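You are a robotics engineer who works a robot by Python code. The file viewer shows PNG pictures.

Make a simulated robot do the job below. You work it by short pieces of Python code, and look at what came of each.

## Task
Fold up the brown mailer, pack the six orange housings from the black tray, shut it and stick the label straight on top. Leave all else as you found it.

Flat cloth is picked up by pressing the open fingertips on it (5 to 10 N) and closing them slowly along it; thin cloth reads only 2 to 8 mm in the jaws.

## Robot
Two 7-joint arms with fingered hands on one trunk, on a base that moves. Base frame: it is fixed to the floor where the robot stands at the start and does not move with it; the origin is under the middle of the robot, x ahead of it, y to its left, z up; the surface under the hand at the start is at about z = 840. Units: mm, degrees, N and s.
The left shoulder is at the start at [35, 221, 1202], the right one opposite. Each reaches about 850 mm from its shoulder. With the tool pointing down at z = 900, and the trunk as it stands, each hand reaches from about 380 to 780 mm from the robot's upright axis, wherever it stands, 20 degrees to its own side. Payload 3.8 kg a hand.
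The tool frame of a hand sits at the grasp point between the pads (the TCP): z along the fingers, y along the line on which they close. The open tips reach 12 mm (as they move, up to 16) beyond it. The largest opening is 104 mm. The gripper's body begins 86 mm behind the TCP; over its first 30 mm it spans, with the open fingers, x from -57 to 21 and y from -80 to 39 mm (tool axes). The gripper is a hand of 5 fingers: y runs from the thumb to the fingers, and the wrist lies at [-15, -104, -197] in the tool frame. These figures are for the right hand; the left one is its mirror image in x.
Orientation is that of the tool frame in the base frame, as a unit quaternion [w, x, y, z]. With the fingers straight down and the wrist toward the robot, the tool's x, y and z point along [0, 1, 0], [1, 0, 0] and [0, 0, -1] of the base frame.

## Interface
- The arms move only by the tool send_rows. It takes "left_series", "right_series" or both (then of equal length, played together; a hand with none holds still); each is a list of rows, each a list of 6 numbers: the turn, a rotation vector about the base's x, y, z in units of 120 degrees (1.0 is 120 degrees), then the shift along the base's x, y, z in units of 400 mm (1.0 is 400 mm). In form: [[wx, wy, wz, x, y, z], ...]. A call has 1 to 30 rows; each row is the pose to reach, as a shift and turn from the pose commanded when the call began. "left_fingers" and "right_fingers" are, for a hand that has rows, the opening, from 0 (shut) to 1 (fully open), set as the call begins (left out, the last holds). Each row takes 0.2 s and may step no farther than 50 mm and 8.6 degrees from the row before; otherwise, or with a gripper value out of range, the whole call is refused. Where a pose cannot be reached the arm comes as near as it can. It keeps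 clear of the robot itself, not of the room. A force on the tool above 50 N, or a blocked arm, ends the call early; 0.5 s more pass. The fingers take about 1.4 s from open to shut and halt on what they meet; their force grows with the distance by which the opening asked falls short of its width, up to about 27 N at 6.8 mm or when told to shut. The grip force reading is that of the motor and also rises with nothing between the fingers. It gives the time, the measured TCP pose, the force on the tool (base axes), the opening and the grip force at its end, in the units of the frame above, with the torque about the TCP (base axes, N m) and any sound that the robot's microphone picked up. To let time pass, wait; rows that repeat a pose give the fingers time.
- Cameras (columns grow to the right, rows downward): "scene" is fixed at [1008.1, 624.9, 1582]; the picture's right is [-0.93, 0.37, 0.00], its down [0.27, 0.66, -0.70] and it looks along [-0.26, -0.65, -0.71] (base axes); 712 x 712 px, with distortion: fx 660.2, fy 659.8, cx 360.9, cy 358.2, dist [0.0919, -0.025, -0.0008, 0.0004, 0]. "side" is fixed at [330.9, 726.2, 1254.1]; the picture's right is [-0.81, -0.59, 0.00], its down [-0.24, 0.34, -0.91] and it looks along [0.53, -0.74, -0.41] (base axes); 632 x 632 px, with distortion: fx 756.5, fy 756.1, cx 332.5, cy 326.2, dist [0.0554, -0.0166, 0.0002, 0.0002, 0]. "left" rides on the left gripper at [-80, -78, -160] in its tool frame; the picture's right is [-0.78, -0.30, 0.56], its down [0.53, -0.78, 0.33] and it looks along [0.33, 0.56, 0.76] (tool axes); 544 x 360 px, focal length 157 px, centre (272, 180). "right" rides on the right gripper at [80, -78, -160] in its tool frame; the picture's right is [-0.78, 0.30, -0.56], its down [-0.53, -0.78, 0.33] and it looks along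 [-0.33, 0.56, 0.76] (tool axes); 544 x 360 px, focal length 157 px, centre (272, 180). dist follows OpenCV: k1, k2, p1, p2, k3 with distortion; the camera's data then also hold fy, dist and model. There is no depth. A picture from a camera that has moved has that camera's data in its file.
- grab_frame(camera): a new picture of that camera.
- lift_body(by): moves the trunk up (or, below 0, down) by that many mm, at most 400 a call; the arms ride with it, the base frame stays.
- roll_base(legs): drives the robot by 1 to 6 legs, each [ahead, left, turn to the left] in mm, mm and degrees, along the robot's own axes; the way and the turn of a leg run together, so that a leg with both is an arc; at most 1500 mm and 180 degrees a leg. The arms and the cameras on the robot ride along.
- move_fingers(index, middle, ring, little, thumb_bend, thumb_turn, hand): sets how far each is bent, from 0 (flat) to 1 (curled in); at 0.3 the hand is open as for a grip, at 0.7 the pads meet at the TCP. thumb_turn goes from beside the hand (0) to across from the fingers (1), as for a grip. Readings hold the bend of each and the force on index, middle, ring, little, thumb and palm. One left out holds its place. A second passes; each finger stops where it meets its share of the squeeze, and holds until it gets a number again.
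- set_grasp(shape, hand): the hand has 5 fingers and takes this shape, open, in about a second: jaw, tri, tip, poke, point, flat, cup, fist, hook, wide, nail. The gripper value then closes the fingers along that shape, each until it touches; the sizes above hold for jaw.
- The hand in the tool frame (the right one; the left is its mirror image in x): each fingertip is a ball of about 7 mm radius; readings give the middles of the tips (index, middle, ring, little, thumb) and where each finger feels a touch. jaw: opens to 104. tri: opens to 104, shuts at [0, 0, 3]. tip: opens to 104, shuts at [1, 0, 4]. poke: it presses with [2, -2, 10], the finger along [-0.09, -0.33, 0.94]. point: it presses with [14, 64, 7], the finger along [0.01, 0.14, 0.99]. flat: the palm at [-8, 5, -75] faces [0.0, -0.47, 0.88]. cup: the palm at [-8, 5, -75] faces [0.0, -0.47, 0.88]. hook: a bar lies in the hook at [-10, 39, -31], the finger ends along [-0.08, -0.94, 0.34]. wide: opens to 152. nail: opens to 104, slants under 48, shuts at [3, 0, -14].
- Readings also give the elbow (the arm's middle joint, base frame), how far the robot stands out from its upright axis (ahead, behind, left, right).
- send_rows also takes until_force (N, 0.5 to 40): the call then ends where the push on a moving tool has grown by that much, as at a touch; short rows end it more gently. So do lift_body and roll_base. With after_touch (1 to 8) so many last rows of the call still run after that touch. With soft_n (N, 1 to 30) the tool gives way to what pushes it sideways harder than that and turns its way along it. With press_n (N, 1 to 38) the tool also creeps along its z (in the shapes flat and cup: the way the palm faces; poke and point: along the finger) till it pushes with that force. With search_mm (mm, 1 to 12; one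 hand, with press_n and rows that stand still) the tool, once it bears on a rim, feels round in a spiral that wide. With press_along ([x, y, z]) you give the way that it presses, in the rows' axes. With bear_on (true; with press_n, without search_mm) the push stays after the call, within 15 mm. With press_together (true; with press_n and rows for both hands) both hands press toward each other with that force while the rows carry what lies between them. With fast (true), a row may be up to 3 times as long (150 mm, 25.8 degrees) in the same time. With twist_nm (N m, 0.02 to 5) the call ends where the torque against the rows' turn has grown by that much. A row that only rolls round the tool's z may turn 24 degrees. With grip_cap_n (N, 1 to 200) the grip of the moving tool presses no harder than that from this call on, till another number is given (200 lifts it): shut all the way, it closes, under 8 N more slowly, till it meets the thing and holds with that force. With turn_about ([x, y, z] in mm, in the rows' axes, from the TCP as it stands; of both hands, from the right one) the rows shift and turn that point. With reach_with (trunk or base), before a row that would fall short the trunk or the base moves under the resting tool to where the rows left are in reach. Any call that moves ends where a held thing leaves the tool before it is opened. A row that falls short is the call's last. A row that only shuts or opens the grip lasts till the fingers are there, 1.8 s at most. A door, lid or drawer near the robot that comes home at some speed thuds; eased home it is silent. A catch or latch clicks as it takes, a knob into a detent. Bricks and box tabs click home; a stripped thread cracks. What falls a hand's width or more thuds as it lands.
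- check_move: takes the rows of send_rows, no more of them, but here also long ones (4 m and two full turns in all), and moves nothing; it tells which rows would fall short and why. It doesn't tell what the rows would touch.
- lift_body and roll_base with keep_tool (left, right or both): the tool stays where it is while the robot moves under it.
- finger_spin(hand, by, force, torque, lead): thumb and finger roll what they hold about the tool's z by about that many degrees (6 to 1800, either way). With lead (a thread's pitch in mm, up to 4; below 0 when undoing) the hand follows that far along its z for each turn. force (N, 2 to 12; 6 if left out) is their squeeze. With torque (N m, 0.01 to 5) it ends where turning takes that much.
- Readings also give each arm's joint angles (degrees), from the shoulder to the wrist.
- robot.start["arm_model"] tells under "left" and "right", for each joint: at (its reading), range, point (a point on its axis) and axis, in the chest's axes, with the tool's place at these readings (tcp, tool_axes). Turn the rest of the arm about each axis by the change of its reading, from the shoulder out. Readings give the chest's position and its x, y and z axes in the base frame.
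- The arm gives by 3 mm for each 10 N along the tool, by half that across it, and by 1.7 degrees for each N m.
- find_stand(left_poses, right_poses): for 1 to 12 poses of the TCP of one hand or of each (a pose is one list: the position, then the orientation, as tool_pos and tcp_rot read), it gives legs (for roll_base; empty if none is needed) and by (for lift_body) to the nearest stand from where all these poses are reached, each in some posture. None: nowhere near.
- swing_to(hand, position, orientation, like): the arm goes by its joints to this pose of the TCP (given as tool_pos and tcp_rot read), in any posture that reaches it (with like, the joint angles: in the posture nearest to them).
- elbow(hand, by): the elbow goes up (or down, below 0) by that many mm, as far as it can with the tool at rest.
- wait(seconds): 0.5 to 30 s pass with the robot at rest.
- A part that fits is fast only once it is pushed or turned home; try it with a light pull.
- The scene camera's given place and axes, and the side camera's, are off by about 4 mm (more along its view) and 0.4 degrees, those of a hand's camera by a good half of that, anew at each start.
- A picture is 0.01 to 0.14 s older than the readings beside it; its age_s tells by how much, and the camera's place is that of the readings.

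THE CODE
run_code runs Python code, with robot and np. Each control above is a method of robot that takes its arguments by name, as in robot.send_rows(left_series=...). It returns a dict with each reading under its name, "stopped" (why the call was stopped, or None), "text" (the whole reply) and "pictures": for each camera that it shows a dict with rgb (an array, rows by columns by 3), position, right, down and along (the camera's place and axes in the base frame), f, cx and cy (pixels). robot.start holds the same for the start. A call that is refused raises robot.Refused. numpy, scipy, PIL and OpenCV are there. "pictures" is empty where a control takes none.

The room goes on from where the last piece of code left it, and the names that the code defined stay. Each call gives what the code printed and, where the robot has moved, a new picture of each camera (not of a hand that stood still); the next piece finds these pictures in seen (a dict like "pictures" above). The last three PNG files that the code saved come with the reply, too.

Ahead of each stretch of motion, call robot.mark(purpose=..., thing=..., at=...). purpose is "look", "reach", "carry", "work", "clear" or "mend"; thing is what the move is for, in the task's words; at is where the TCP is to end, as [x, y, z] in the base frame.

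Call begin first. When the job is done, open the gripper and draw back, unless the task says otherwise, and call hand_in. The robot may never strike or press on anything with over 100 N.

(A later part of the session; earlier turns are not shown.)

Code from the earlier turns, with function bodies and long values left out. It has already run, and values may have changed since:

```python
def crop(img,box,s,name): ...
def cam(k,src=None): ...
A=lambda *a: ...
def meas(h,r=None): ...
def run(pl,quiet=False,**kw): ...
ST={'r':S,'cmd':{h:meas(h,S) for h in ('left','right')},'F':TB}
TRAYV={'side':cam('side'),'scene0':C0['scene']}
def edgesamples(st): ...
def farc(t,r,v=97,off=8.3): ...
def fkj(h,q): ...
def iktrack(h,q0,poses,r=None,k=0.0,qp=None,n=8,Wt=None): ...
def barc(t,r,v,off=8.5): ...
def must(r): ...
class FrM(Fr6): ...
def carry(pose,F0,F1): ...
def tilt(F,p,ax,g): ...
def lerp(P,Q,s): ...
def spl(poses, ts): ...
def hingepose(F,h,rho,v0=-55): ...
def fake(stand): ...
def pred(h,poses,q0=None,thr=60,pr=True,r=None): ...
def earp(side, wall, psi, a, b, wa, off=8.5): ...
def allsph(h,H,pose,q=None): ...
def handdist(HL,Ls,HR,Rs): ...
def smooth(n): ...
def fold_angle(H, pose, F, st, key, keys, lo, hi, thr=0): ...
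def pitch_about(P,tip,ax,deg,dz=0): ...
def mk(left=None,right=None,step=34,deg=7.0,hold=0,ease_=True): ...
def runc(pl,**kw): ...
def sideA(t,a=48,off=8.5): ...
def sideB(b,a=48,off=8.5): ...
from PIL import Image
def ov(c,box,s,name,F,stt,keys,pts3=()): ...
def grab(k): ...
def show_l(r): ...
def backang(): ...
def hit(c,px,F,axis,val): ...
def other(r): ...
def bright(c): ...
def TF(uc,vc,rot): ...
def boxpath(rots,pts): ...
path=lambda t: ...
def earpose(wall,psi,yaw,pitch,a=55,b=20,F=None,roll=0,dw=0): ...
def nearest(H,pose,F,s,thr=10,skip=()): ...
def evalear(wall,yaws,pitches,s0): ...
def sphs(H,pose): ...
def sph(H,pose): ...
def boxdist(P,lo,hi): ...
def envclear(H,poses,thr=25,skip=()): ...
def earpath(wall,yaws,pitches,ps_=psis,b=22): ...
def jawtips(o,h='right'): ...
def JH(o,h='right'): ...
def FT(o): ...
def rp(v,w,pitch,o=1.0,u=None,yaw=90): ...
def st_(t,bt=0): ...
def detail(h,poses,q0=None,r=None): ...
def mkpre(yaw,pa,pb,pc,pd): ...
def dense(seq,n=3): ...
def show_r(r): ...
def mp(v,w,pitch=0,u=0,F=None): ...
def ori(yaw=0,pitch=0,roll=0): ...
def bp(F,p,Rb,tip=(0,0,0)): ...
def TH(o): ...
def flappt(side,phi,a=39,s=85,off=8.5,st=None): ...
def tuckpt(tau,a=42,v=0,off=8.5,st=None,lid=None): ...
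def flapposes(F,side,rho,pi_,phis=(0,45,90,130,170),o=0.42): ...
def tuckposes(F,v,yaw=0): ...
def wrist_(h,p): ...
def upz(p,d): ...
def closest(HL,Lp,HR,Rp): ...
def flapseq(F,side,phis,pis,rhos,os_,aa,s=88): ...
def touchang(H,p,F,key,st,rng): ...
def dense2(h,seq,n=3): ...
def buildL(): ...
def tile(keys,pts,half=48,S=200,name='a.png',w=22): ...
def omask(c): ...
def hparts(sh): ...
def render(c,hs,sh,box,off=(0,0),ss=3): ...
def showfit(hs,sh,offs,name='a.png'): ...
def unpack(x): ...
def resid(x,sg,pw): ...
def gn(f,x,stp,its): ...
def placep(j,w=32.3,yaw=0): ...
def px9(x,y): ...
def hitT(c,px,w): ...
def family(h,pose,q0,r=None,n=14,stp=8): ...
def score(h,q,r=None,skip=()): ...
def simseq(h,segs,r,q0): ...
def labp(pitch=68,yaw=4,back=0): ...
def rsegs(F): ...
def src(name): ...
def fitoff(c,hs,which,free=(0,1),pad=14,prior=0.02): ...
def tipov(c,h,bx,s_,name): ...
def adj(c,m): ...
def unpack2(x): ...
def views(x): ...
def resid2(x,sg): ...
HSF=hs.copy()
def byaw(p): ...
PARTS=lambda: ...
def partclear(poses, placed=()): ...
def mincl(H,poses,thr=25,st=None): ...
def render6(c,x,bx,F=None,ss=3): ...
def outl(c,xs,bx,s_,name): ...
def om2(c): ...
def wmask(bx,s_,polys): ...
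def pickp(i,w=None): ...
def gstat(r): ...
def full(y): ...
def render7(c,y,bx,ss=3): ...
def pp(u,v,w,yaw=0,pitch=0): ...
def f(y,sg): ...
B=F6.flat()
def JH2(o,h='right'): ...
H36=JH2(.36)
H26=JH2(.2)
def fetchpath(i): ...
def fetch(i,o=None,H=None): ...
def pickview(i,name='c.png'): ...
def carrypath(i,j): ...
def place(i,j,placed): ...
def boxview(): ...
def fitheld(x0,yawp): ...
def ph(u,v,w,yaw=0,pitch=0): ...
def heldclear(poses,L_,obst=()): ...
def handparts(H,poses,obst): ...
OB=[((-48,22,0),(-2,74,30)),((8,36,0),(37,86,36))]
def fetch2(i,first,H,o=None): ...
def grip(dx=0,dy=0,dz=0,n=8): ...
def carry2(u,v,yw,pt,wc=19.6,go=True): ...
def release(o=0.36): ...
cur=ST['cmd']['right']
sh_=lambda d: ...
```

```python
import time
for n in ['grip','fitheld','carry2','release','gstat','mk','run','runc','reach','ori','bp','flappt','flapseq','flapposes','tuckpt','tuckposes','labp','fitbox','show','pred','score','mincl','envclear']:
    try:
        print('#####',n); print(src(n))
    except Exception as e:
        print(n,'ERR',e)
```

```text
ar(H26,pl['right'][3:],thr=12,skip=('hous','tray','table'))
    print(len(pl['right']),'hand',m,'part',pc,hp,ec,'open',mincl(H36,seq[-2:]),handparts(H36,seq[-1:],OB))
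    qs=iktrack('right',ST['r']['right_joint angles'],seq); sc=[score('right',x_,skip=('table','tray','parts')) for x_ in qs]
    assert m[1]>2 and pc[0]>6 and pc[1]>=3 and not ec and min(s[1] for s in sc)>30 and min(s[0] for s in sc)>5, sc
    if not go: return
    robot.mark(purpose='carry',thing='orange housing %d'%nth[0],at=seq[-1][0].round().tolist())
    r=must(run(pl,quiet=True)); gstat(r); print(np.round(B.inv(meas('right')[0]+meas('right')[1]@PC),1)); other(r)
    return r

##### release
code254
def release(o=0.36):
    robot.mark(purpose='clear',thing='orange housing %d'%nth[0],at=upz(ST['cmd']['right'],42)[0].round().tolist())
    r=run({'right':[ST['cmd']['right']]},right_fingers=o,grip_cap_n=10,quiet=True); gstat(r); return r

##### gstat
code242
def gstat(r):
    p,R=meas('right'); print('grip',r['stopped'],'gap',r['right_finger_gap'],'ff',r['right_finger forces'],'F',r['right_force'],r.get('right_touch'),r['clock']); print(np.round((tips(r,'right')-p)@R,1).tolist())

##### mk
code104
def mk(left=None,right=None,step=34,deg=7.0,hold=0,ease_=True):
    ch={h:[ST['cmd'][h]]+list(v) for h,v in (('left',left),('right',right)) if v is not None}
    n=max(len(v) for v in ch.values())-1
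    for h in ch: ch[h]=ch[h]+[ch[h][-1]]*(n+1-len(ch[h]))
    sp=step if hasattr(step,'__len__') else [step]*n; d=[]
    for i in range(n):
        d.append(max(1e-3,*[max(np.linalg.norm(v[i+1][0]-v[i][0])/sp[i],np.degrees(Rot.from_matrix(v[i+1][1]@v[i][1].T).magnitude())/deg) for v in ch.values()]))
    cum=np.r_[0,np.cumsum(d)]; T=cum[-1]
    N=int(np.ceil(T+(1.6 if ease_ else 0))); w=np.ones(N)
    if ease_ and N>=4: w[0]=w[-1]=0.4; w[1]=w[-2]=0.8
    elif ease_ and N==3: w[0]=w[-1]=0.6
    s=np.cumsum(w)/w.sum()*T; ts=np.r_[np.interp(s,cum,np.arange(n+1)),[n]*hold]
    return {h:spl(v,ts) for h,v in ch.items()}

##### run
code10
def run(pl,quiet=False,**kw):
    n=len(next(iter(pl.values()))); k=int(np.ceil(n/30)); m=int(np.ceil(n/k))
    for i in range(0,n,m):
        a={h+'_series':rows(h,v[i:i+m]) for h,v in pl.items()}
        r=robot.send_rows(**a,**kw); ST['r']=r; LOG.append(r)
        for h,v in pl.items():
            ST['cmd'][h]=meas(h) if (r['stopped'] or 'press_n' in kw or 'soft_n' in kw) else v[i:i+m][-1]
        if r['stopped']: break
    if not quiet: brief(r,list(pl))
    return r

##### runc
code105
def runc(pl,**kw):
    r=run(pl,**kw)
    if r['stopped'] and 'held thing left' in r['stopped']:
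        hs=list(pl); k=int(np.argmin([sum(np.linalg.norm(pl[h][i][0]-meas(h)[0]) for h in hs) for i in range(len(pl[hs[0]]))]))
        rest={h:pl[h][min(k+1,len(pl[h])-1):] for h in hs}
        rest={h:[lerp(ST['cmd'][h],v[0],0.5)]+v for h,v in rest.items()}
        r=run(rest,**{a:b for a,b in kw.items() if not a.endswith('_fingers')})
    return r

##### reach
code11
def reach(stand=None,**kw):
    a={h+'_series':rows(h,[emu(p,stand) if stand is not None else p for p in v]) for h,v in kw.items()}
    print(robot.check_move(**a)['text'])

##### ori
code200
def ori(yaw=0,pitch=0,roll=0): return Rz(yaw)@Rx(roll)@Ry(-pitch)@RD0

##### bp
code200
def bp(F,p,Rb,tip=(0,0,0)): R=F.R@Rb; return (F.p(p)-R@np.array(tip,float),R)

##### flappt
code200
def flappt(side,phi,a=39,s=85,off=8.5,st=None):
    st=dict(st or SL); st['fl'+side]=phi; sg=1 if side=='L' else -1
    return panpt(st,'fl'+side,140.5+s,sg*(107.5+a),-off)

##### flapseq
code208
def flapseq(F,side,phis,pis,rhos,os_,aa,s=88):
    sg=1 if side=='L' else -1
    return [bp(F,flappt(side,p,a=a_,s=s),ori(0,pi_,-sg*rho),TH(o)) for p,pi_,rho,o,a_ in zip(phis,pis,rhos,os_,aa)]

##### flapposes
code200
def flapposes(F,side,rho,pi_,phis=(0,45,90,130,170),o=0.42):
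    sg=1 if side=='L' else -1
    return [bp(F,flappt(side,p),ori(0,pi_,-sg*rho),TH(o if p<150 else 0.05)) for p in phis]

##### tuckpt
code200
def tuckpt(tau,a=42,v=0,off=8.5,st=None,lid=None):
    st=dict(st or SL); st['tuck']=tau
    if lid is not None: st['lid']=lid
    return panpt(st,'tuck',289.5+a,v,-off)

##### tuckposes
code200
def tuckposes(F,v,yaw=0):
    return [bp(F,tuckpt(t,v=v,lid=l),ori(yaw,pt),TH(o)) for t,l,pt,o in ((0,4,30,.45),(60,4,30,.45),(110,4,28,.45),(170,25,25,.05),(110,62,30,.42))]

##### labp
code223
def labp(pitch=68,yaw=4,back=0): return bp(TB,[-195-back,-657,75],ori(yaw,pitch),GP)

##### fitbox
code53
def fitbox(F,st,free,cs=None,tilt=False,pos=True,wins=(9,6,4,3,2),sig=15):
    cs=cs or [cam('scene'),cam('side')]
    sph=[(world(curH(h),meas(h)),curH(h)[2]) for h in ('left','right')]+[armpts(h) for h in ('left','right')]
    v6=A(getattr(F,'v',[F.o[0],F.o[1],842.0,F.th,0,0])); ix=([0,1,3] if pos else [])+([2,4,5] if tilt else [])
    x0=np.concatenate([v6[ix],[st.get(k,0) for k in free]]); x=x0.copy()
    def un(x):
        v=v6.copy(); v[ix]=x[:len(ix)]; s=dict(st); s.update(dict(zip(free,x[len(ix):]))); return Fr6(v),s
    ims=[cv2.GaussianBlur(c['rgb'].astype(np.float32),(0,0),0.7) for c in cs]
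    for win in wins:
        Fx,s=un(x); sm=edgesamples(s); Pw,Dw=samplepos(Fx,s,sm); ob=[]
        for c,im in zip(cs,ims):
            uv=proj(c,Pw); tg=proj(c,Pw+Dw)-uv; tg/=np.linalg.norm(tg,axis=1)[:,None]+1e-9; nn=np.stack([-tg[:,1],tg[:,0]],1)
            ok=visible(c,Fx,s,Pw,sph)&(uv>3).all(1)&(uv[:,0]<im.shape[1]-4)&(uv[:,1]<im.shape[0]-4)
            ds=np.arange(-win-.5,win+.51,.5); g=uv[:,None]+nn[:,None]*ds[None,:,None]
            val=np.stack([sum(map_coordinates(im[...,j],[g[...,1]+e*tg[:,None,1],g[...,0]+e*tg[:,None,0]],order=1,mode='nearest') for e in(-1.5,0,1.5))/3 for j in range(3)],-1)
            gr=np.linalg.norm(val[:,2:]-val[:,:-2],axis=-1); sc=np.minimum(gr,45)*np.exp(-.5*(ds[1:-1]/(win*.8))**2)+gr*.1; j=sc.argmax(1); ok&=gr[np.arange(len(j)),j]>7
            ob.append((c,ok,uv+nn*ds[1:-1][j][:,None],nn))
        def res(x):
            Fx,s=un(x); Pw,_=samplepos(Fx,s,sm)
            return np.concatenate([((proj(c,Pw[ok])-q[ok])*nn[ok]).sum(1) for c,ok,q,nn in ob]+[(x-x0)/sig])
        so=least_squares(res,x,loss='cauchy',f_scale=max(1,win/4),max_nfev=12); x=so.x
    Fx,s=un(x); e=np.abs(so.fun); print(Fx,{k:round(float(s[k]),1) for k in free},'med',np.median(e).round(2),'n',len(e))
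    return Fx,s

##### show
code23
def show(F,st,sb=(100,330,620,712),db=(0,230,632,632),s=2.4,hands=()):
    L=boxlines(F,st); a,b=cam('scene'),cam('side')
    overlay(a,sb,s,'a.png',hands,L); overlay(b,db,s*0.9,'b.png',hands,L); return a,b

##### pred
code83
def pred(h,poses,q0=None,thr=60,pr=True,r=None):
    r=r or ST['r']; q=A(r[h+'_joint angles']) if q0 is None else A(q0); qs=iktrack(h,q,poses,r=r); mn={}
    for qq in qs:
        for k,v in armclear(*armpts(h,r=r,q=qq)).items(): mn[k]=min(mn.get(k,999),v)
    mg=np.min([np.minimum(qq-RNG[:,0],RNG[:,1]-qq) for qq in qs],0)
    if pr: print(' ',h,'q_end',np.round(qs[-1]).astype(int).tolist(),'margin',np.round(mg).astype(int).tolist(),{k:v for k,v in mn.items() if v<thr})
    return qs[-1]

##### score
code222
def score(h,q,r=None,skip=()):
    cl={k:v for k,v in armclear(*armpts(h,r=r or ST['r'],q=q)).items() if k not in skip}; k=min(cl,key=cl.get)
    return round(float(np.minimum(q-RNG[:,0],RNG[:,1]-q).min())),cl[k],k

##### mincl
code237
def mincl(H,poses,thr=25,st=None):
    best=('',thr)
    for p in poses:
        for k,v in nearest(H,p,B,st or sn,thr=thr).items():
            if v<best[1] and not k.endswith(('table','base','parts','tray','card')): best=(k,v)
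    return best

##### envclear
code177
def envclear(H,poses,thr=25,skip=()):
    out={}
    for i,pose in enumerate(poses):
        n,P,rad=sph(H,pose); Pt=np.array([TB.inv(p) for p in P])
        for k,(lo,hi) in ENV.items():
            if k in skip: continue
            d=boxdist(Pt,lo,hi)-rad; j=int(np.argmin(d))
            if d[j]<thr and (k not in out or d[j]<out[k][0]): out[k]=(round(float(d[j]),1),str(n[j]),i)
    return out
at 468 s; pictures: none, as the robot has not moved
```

```python
for n in ['grip','fitheld','carry2','pickview','show_r','show_l','other']:
    try:
        print('#####',n); print(src(n))
    except Exception as e:
        print(n,'ERR',e)
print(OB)
```

```text
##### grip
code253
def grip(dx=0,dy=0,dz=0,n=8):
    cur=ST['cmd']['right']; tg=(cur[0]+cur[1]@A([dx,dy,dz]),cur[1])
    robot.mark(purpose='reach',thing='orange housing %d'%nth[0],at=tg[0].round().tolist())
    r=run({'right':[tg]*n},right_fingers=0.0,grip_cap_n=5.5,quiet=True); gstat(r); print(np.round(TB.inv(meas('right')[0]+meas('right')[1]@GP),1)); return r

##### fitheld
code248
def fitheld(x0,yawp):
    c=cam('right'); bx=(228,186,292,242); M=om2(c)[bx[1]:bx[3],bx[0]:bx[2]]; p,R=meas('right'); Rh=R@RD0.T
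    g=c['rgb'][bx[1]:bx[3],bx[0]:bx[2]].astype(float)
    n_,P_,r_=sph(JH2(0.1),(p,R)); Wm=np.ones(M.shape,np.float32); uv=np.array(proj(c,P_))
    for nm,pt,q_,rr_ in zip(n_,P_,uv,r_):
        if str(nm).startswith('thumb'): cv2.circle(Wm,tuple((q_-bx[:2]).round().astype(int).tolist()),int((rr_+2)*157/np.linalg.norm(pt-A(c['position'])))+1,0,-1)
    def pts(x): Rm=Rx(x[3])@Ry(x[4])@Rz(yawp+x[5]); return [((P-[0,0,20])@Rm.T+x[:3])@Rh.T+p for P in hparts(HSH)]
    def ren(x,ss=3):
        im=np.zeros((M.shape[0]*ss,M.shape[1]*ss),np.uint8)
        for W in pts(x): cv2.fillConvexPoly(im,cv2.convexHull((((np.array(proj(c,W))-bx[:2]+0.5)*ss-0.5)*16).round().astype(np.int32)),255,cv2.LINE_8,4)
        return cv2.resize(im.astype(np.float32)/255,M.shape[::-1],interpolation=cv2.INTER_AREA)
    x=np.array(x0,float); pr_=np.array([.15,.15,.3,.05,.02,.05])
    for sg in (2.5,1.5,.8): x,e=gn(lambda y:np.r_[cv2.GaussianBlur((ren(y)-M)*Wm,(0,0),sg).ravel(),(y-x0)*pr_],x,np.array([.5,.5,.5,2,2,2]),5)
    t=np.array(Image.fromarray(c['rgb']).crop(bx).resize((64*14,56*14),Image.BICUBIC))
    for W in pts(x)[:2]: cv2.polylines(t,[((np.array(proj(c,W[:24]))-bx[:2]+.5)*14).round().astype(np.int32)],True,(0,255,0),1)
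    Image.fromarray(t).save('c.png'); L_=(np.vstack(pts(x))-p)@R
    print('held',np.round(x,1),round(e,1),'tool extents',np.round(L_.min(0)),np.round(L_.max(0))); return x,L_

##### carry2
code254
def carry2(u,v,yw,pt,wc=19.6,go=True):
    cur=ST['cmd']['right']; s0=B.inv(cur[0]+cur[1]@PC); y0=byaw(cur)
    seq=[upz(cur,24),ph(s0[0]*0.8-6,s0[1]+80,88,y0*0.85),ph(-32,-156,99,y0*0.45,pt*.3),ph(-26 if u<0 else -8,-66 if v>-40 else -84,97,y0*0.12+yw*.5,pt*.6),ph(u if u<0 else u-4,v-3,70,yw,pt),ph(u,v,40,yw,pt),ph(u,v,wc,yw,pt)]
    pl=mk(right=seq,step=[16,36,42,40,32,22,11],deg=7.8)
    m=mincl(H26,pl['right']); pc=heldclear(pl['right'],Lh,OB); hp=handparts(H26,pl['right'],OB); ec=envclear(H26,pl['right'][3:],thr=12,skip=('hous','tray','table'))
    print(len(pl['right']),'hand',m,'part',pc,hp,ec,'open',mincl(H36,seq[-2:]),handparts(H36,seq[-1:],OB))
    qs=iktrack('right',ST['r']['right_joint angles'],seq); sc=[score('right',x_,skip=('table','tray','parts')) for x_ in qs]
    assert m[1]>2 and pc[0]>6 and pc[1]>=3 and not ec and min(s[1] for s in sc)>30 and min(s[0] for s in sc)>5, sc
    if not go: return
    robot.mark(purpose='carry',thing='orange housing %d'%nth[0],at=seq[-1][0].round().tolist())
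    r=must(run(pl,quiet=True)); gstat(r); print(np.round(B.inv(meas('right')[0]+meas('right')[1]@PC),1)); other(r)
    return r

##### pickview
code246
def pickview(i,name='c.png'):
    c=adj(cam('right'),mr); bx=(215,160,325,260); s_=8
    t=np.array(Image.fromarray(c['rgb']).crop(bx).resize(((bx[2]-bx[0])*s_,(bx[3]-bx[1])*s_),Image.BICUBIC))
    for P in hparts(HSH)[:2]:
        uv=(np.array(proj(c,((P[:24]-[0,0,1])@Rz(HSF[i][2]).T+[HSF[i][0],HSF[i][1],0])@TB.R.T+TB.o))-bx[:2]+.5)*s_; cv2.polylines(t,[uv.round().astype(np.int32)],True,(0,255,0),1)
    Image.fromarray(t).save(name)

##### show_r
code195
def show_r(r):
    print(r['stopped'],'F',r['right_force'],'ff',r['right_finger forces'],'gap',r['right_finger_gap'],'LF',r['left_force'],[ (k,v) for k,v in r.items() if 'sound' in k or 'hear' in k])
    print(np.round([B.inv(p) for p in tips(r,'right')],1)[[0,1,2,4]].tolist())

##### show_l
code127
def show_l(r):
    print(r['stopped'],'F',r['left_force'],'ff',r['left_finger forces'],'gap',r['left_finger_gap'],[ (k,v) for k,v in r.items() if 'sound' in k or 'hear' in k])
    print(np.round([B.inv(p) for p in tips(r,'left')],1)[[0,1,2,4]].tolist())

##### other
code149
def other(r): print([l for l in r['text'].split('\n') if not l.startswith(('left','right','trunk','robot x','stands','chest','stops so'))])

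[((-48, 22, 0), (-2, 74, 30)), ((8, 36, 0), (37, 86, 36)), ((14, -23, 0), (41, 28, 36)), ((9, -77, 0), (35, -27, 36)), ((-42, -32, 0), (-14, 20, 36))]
at 468 s; pictures: none, as the robot has not moved
```

```python
r=grip(-0.5,0,0,n=7)
xh,Lh=fitheld(np.array([-2,0,-16,0,0,5.]),-90)
```

```text
grip None gap 18.0 ff [3.3, 0.8, 0.5, 0.0, 5.1, 0.1] F [-0.3, -0.4, 0.3] [[5.7, 12.2, 1.4], [-10.0, 10.0, 1.7], [-22.7, 6.1, 1.5], None, [-0.1, -13.6, 3.3]] 470.1
[[6.7, 16.0, 4.2], [-11.8, 15.4, 4.0], [-28.3, 10.2, 0.4], [-41.7, 12.1, -12.6], [0.4, -19.4, 3.1]]
[ -30.6 -500.3   33. ]
held [  2.3   2.4 -16.1   2.7   0.3  -0.3] 8.8 tool extents [-23. -11.  -2.] [28. 16. 34.]
at 470 s; pictures: scene, right, side, c.png
```

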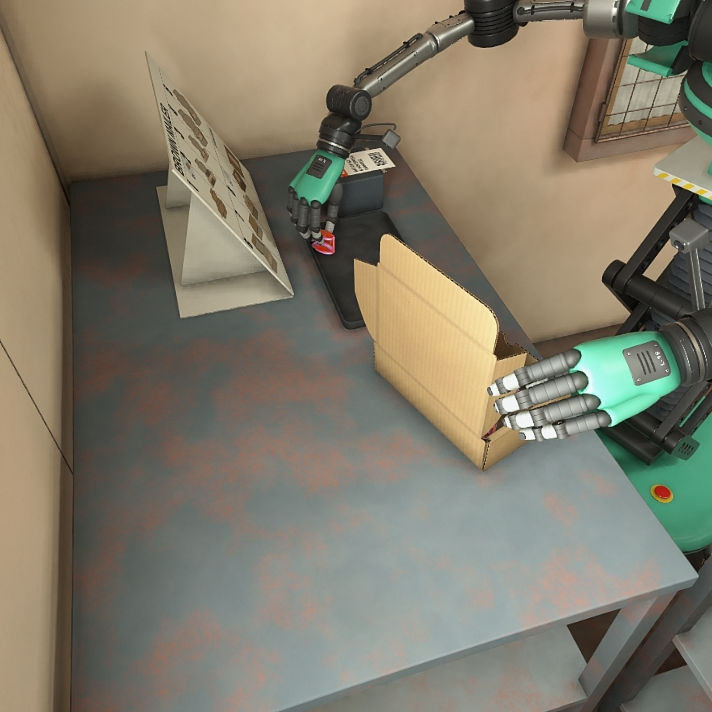

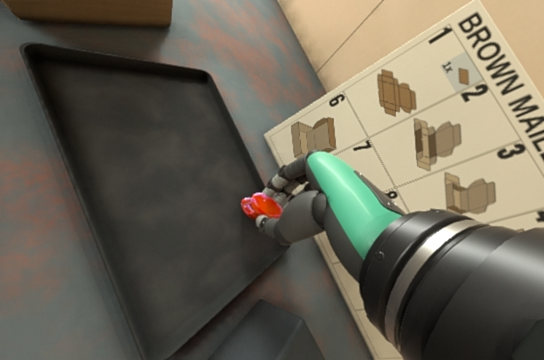

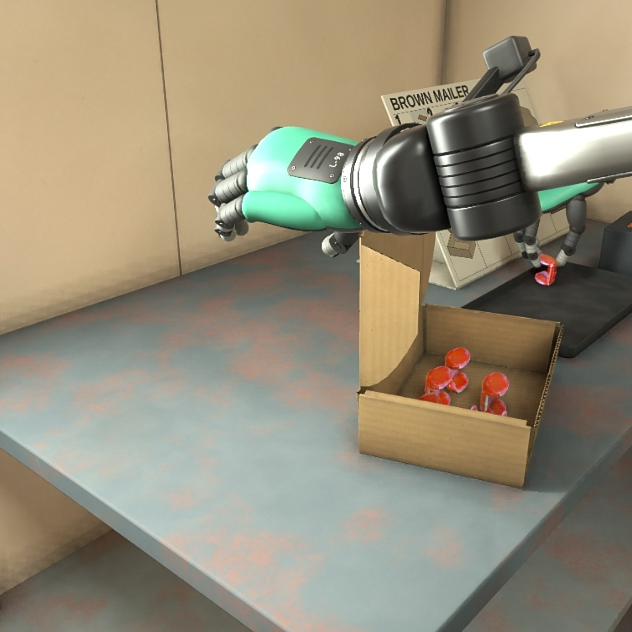

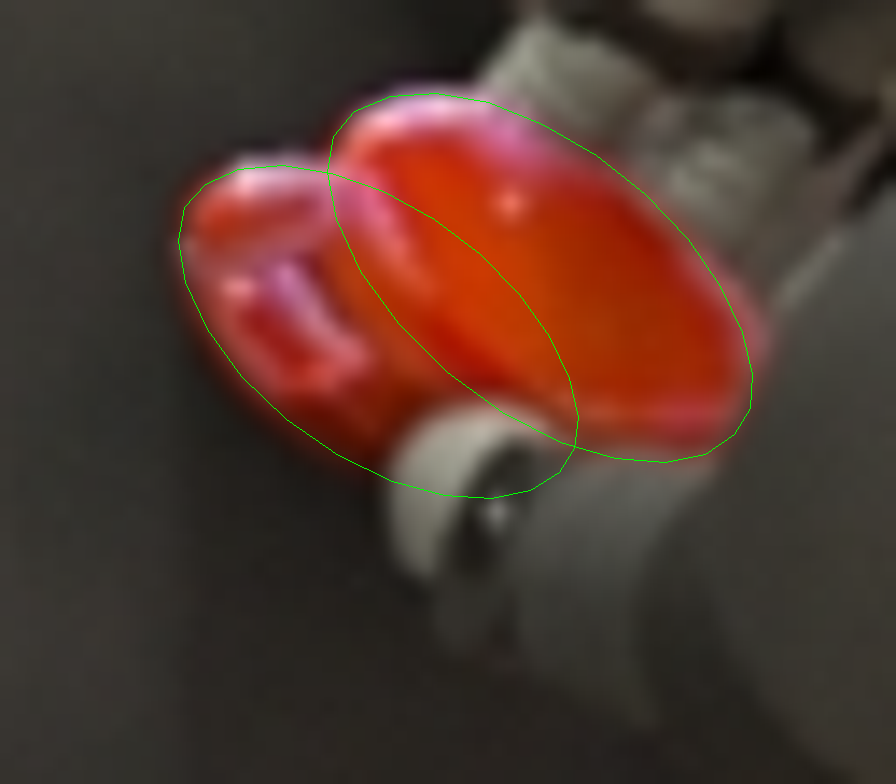

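```python
PC=A([1.0,0.0,17.])
for yw in (0,5,8):
    try: carry2(-27,-61,yw,0,wc=20,go=False)
    except AssertionError as e: print('fail',e)
```

```text
17 hand ('littleM-inR', -2.0) part (13, 2) (1.7, 'middleD') {} open ('littleM-inR', -2.2) (-1.7, 'middleD')
fail [(68, 112, 'disp'), (54, 120, 'rwall'), (44, 193, 'disp'), (42, 188, 'disp'), (42, 182, 'disp'), (45, 175, 'disp'), (47, 171, 'disp')]
17 hand ('littleM-inR', 1.1) part (13, 2) (1.1, 'middleD') {} open ('littleM-inR', 1.4) (-2.5, 'middleD')
fail [(68, 112, 'disp'), (54, 120, 'rwall'), (44, 193, 'disp'), (44, 188, 'disp'), (46, 181, 'disp'), (48, 174, 'disp'), (50, 170, 'disp')]
17 hand ('littleM-inR', 3.1) part (13, 2) (0.9, 'middleD') {} open ('thumbM-front', 3.6) (-2.9, 'middleD')
fail [(68, 112, 'disp'), (54, 120, 'rwall'), (44, 193, 'disp'), (45, 188, 'disp'), (48, 181, 'disp'), (50, 174, 'disp'), (52, 170, 'disp')]
at 470 s; pictures: none, as the robot has not moved
```

```python
print(src('ph')); print(src('heldclear')); print(src('handparts'))
res=[]
for u in (-26,-28,-30,-32,-34):
  for v in (-59,-61,-63):
    for yw in (0,5,10,15):
      for pt in (-4,0,4):
        ps=[ph(u,v,40,yw,pt),ph(u,v,20,yw,pt)]
        a=mincl(H26,ps)[1]; b=mincl(H36,ps)[1]; c=handparts(H26,ps,OB)[0]; d=handparts(H36,ps,OB)[0]; e=heldclear(ps,Lh,OB)
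        res.append((min(a,b+1,c,d+2,e[1]),u,v,yw,pt,a,b,c,d,e))
res.sort(key=lambda x:-x[0])
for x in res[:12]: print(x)
```

```text
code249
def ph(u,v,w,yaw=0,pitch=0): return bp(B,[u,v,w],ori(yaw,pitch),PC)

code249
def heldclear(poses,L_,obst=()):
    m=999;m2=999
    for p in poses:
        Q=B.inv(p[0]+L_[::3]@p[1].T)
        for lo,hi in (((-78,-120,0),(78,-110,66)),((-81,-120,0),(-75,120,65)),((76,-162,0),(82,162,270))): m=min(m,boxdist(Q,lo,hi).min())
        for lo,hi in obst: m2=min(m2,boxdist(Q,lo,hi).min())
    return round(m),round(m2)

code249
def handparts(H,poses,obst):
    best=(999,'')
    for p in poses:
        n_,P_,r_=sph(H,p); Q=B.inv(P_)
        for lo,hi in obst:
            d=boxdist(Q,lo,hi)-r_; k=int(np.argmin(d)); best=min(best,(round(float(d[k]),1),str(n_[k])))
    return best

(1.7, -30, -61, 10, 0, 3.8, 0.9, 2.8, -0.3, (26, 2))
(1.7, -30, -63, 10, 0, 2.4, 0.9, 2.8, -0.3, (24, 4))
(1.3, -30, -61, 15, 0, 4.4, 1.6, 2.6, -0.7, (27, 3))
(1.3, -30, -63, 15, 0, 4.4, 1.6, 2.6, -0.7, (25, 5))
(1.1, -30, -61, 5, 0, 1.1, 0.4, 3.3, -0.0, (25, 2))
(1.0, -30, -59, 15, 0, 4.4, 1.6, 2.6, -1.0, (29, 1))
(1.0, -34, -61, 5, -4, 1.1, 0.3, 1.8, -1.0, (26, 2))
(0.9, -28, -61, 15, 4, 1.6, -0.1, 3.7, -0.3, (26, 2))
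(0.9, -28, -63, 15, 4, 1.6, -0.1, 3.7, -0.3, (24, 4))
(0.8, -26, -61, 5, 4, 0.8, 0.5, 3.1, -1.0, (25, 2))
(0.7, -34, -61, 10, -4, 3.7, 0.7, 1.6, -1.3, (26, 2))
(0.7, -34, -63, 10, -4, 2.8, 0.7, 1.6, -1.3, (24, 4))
at 470 s; pictures: none, as the robot has not moved
```

```python
u_,v_,yw,pt,wc=-29.5,-62,11,0,20
cur=ST['cmd']['right']; s0=B.inv(cur[0]+cur[1]@PC); y0=byaw(cur); print(s0.round(),y0)
seq=[upz(cur,24),ph(s0[0]*0.8-6,s0[1]+80,88,y0*0.85),ph(-34,-166,99,y0*0.45+3,pt*.3),ph(-28,-84,97,y0*0.12+yw*.7,pt*.6),ph(u_,v_-2,70,yw,pt),ph(u_,v_,40,yw,pt),ph(u_,v_,wc,yw,pt)]
pl=mk(right=seq,step=[16,36,42,40,32,22,11],deg=7.8)
m=mincl(H26,pl['right']); pc=heldclear(pl['right'],Lh,OB); hp=handparts(H26,pl['right'],OB); ec=envclear(H26,pl['right'][3:],thr=12,skip=('hous','tray','table'))
print(len(pl['right']),m,pc,hp,ec)
assert m[1]>2 and pc[0]>6 and not ec
robot.mark(purpose='carry',thing='orange housing 6',at=seq[-1][0].round().tolist())
r=must(run(pl,quiet=True)); gstat(r); print(np.round(B.inv(meas('right')[0]+meas('right')[1]@PC),1)); other(r)
```

```text
[ -34. -420.   20.] 17.532947264859608
17 ('littleD-inR', 3.9) (13, 3) (2.4, 'middleD') {}
grip None gap 12.3 ff [2.8, 0.9, 1.0, 0.0, 3.3, 0.1] F [-0.4, 0.1, -0.6] [[7.0, 7.1, 3.5], [-13.8, 11.2, -2.5], [-21.9, 6.7, -0.1], None, [0.5, -8.4, -1.2]] 474.0
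[[6.3, 11.9, 4.1], [-10.8, 13.8, 4.6], [-26.7, 9.1, -0.1], [-41.9, 10.5, -11.8], [-1.2, -13.5, 3.0]]
[-31.4 -60.9  19.4]
['clock: 474.0']
at 474 s; pictures: scene, right, side
```

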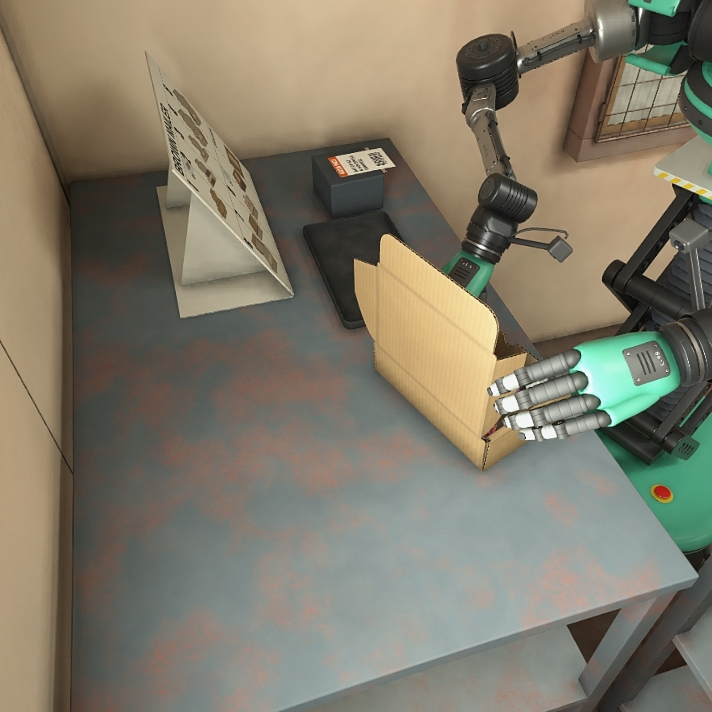

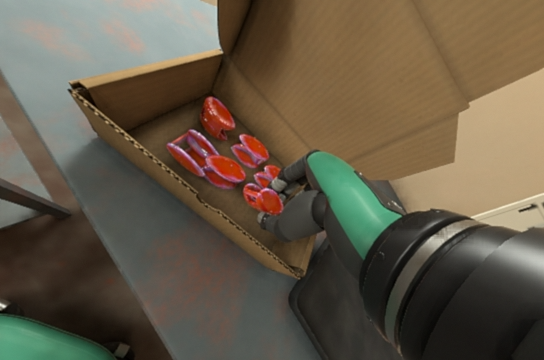

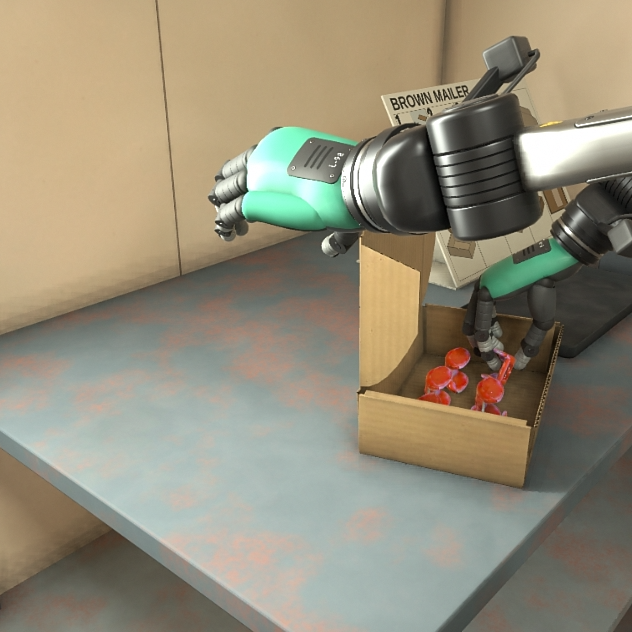

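```python
xh,Lh=fitheld(np.array([0,0,-16,15,0,0.]),-90)
c=cam('side'); Image.fromarray(c['rgb']).crop((440,310,560,430)).resize((960,960),Image.BICUBIC).save('a.png')
p,R=meas('right'); W=B.inv(p+Lh@R.T); print(W.min(0).round(),W.max(0).round())
```

```text
held [  9.6   9.2 -10.1  15.8 -14.3  -0.3] 22.5 tool extents [-18.  -7. -12.] [37. 26. 32.]
[-40. -79.   4.] [ -7. -23.  48.]
at 474 s; pictures: c.png, a.png
```

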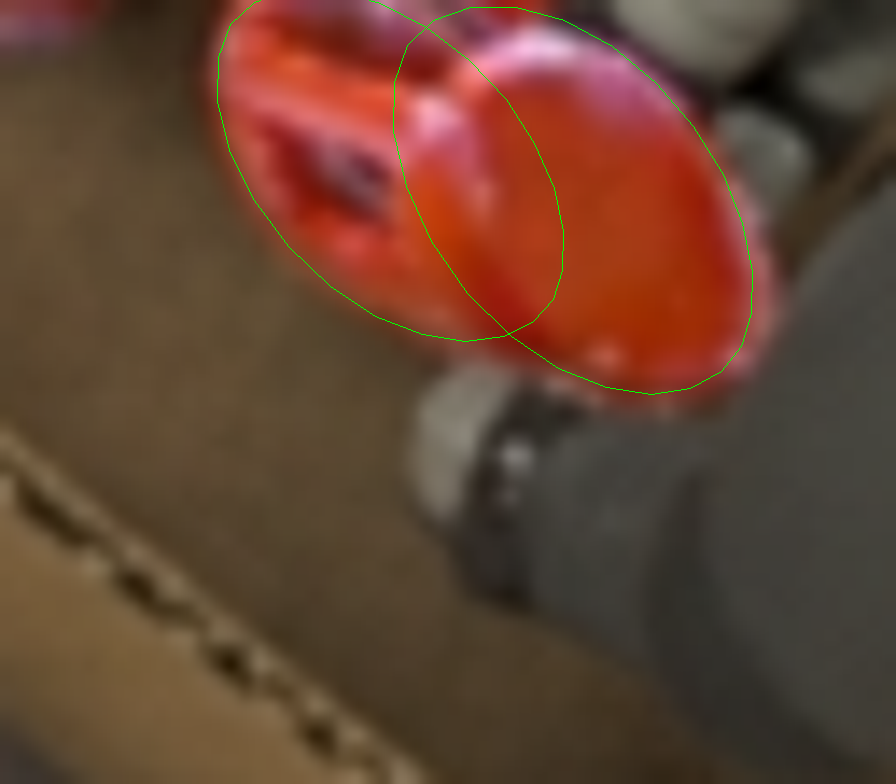

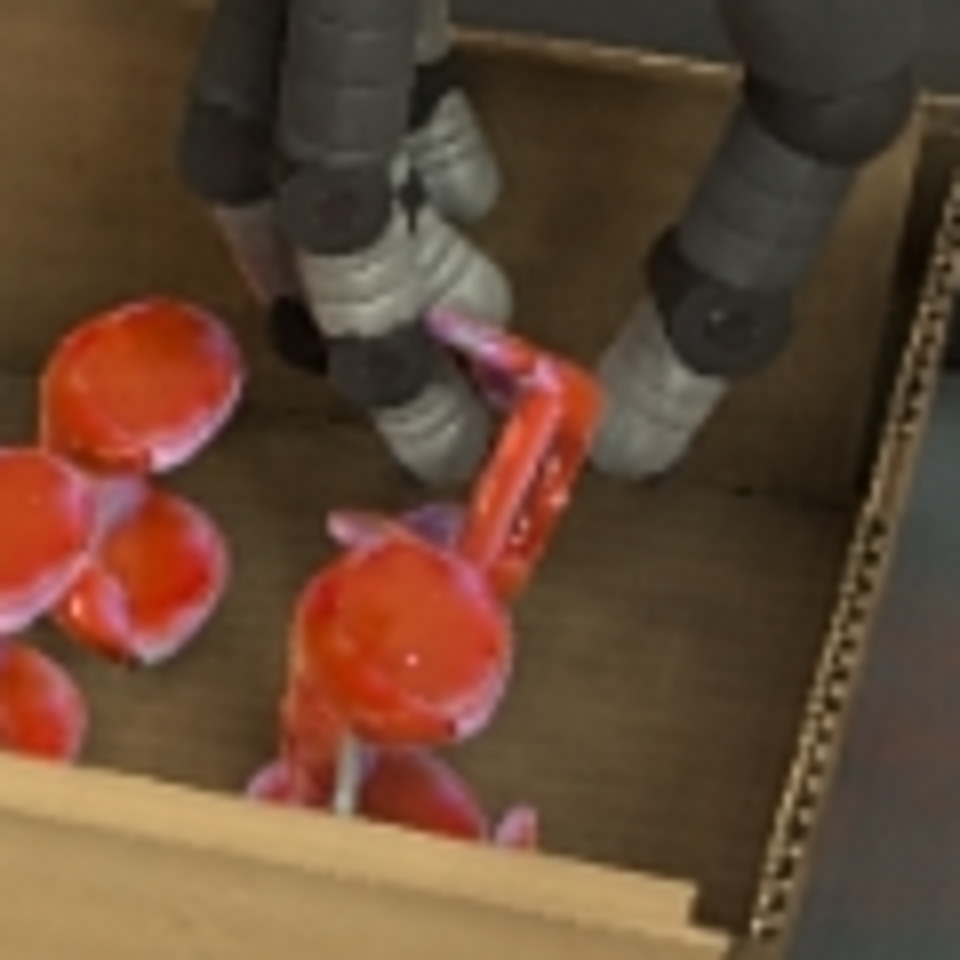

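```python
PB=A([1.0,3.6,30.])  # lower back edge of the held housing in the tool frame
H12=JH2(0.13,'right'); H33=JH2(0.33,'right')
print(B.inv(meas('right')[0]+meas('right')[1]@PB).round(1))
res=[]
for pt in (-10,-14,-18):
  for u in (-36,-40,-44,-48,-52):
    for v in (-61,-63):
      for yw in (8,12,16):
        ps=[bp(B,[u,v,3.0],ori(yw,pt),PB)]
        a=mincl(H12,ps); b=mincl(H33,ps); c=handparts(H12,ps,OB); d=handparts(H33,ps,OB)
        res.append((min(a[1],b[1]+1,c[0],d[0]+1),pt,u,v,yw,a,b,c,d))
for pt in (-10,-14,-18):
    for x in sorted([x for x in res if x[1]==pt],key=lambda x:-x[0])[:3]: print(x)
```

```text
[-27.8 -60.3   6.4]
(-2.2, -10, -40, -61, 8, ('thumbM-front', 2.7), ('thumbM-front', -1.4), (1.4, 'middleM'), (-3.2, 'middleM'))
(-2.2, -10, -40, -63, 8, ('littleM-brR', 1.4), ('thumbM-front', -1.4), (1.4, 'middleM'), (-3.2, 'middleM'))
(-2.4, -10, -40, -61, 12, ('thumbM-front', 3.0), ('thumbM-front', -1.0), (1.3, 'ringM'), (-3.4, 'middleM'))
(-3.3, -14, -44, -61, 8, ('thumbM-front', 3.3), ('thumbM-front', -1.5), (0.9, 'middleM'), (-4.3, 'middleM'))
(-3.3, -14, -44, -63, 8, ('littleP-brR', 1.8), ('thumbM-front', -1.5), (0.9, 'middleM'), (-4.3, 'middleM'))
(-3.3, -14, -44, -63, 12, ('thumbM-front', 3.6), ('thumbM-front', -1.2), (0.8, 'middleM'), (-4.3, 'middleM'))
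(-3.0, -18, -48, -61, 8, ('thumbM-front', 3.8), ('thumbM-front', -1.7), (-1.3, 'middleM'), (-4.0, 'middleM'))
(-3.0, -18, -48, -63, 8, ('littleP-brR', 2.0), ('thumbM-front', -1.7), (-1.3, 'middleM'), (-4.0, 'middleM'))
(-3.2, -18, -48, -63, 12, ('thumbM-front', 4.0), ('thumbM-front', -1.4), (-1.3, 'middleM'), (-4.2, 'ringM'))
at 474 s; pictures: none, as the robot has not moved
```

```python
p1=bp(B,[-40.5,-62,2.8],ori(11,-12),PB)
pl=mk(right=[p1],step=5,deg=4); print(len(pl['right']),mincl(H12,pl['right']),handparts(H12,pl['right'],OB))
robot.mark(purpose='carry',thing='orange housing 6',at=p1[0].round().tolist())
r=must(run(pl,quiet=True)); gstat(r); print(B.inv(meas('right')[0]).round(1))
c=cam('side'); Image.fromarray(c['rgb']).crop((440,310,560,430)).resize((960,960),Image.BICUBIC).save('a.png')
```

```text
5 ('littleD-inR', 3.5) (-0.4, 'middleM')
grip None gap 12.4 ff [2.3, 0.5, 0.3, 0.0, 2.8, 0.0] F [-1.0, -1.0, -0.2] [[6.7, 8.2, 3.2], [-13.1, 13.2, -3.2], [-21.7, 6.8, -1.4], None, [-0.4, -9.2, -0.6]] 475.5
[[6.3, 11.9, 4.1], [-10.8, 13.8, 4.6], [-27.9, 9.8, 0.3], [-41.9, 10.5, -11.8], [-1.2, -13.5, 3.0]]
[-38.8 -62.8  32.4]
at 475 s; pictures: scene, right, side, a.png
```

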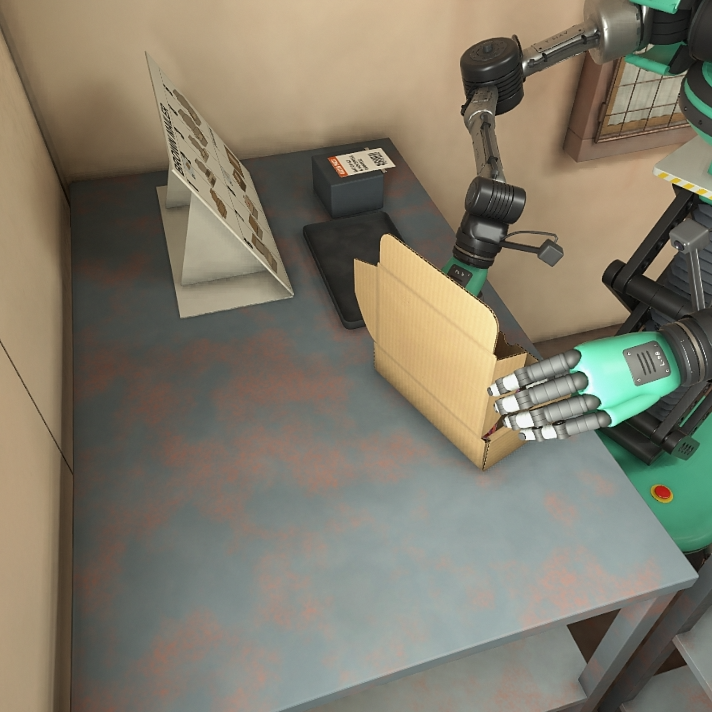

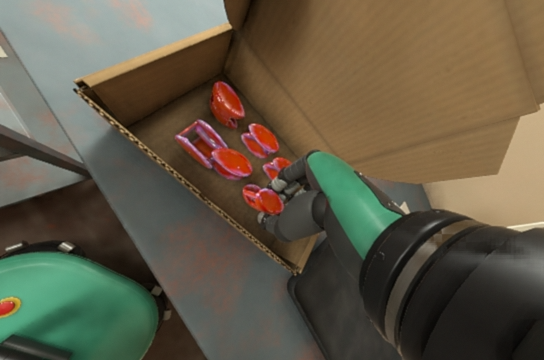

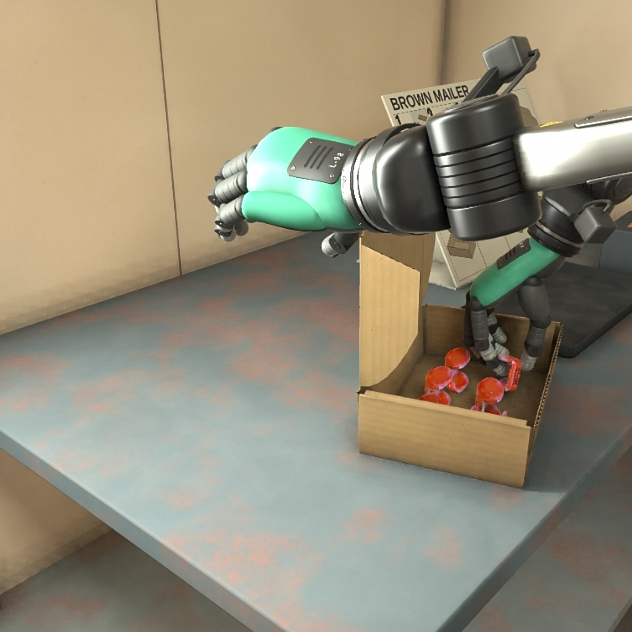

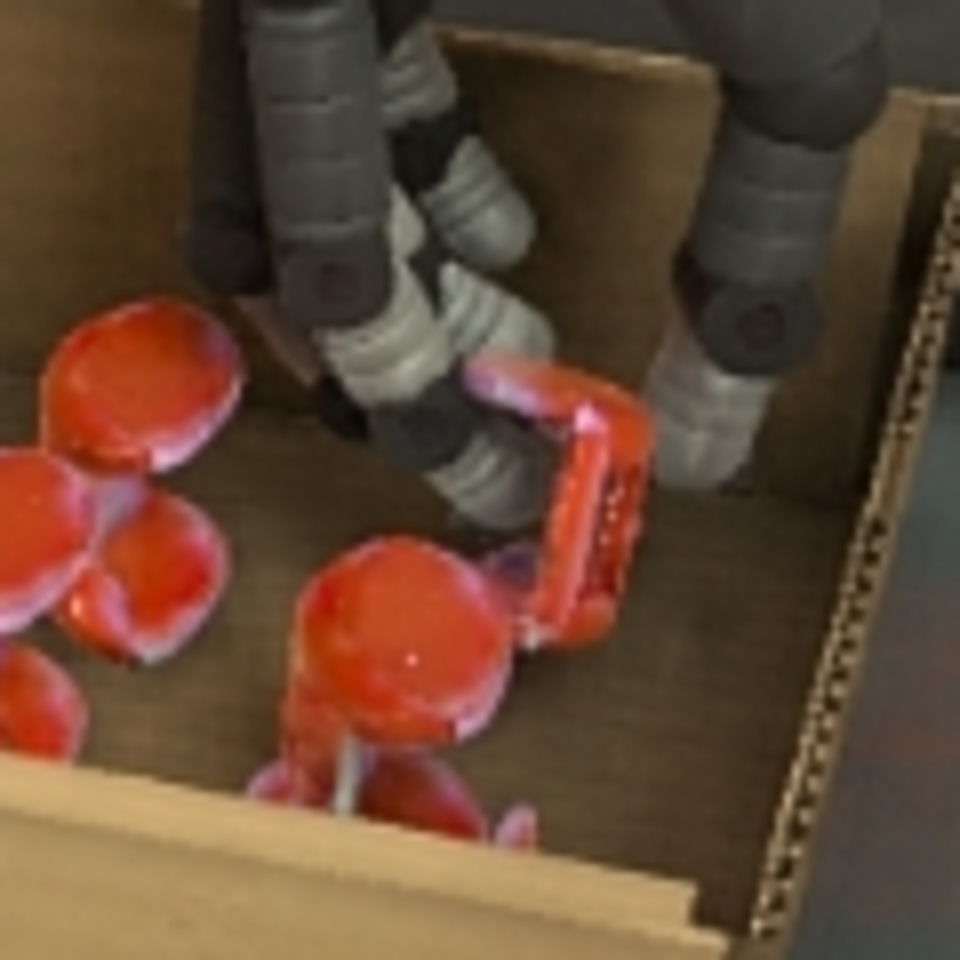

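```python
p2=bp(B,[-31.5,-62,33],ori(11,-3))
cur=ST['cmd']['right']
pl={'right':[cur,lerp(cur,p2,0.4),lerp(cur,p2,0.8),p2]}
print(mincl(H36,[p2]),handparts(H36,[p2],OB))
robot.mark(purpose='clear',thing='orange housing 6',at=upz(p2,42)[0].round().tolist())
r=run(pl,right_fingers=0.36,grip_cap_n=10,quiet=True); gstat(r); other(r)
c=cam('side'); Image.fromarray(c['rgb']).crop((440,310,560,430)).resize((960,960),Image.BICUBIC).save('a.png')
```

```text
('thumbM-front', 0.6) (-4.2, 'middleD')
grip None gap 37.6 ff [0.0, 0.1, 0.0, 0.1, 0.1, 0.1] F [0.1, 0.0, -0.5] None 477.6
[[5.7, 25.0, 3.5], [-11.2, 25.9, 4.6], [-27.8, 26.1, 0.0], [-41.9, 28.2, -13.1], [0.9, -26.7, 2.6]]
['clock: 477.6']
at 478 s; pictures: scene, right, side, a.png
```

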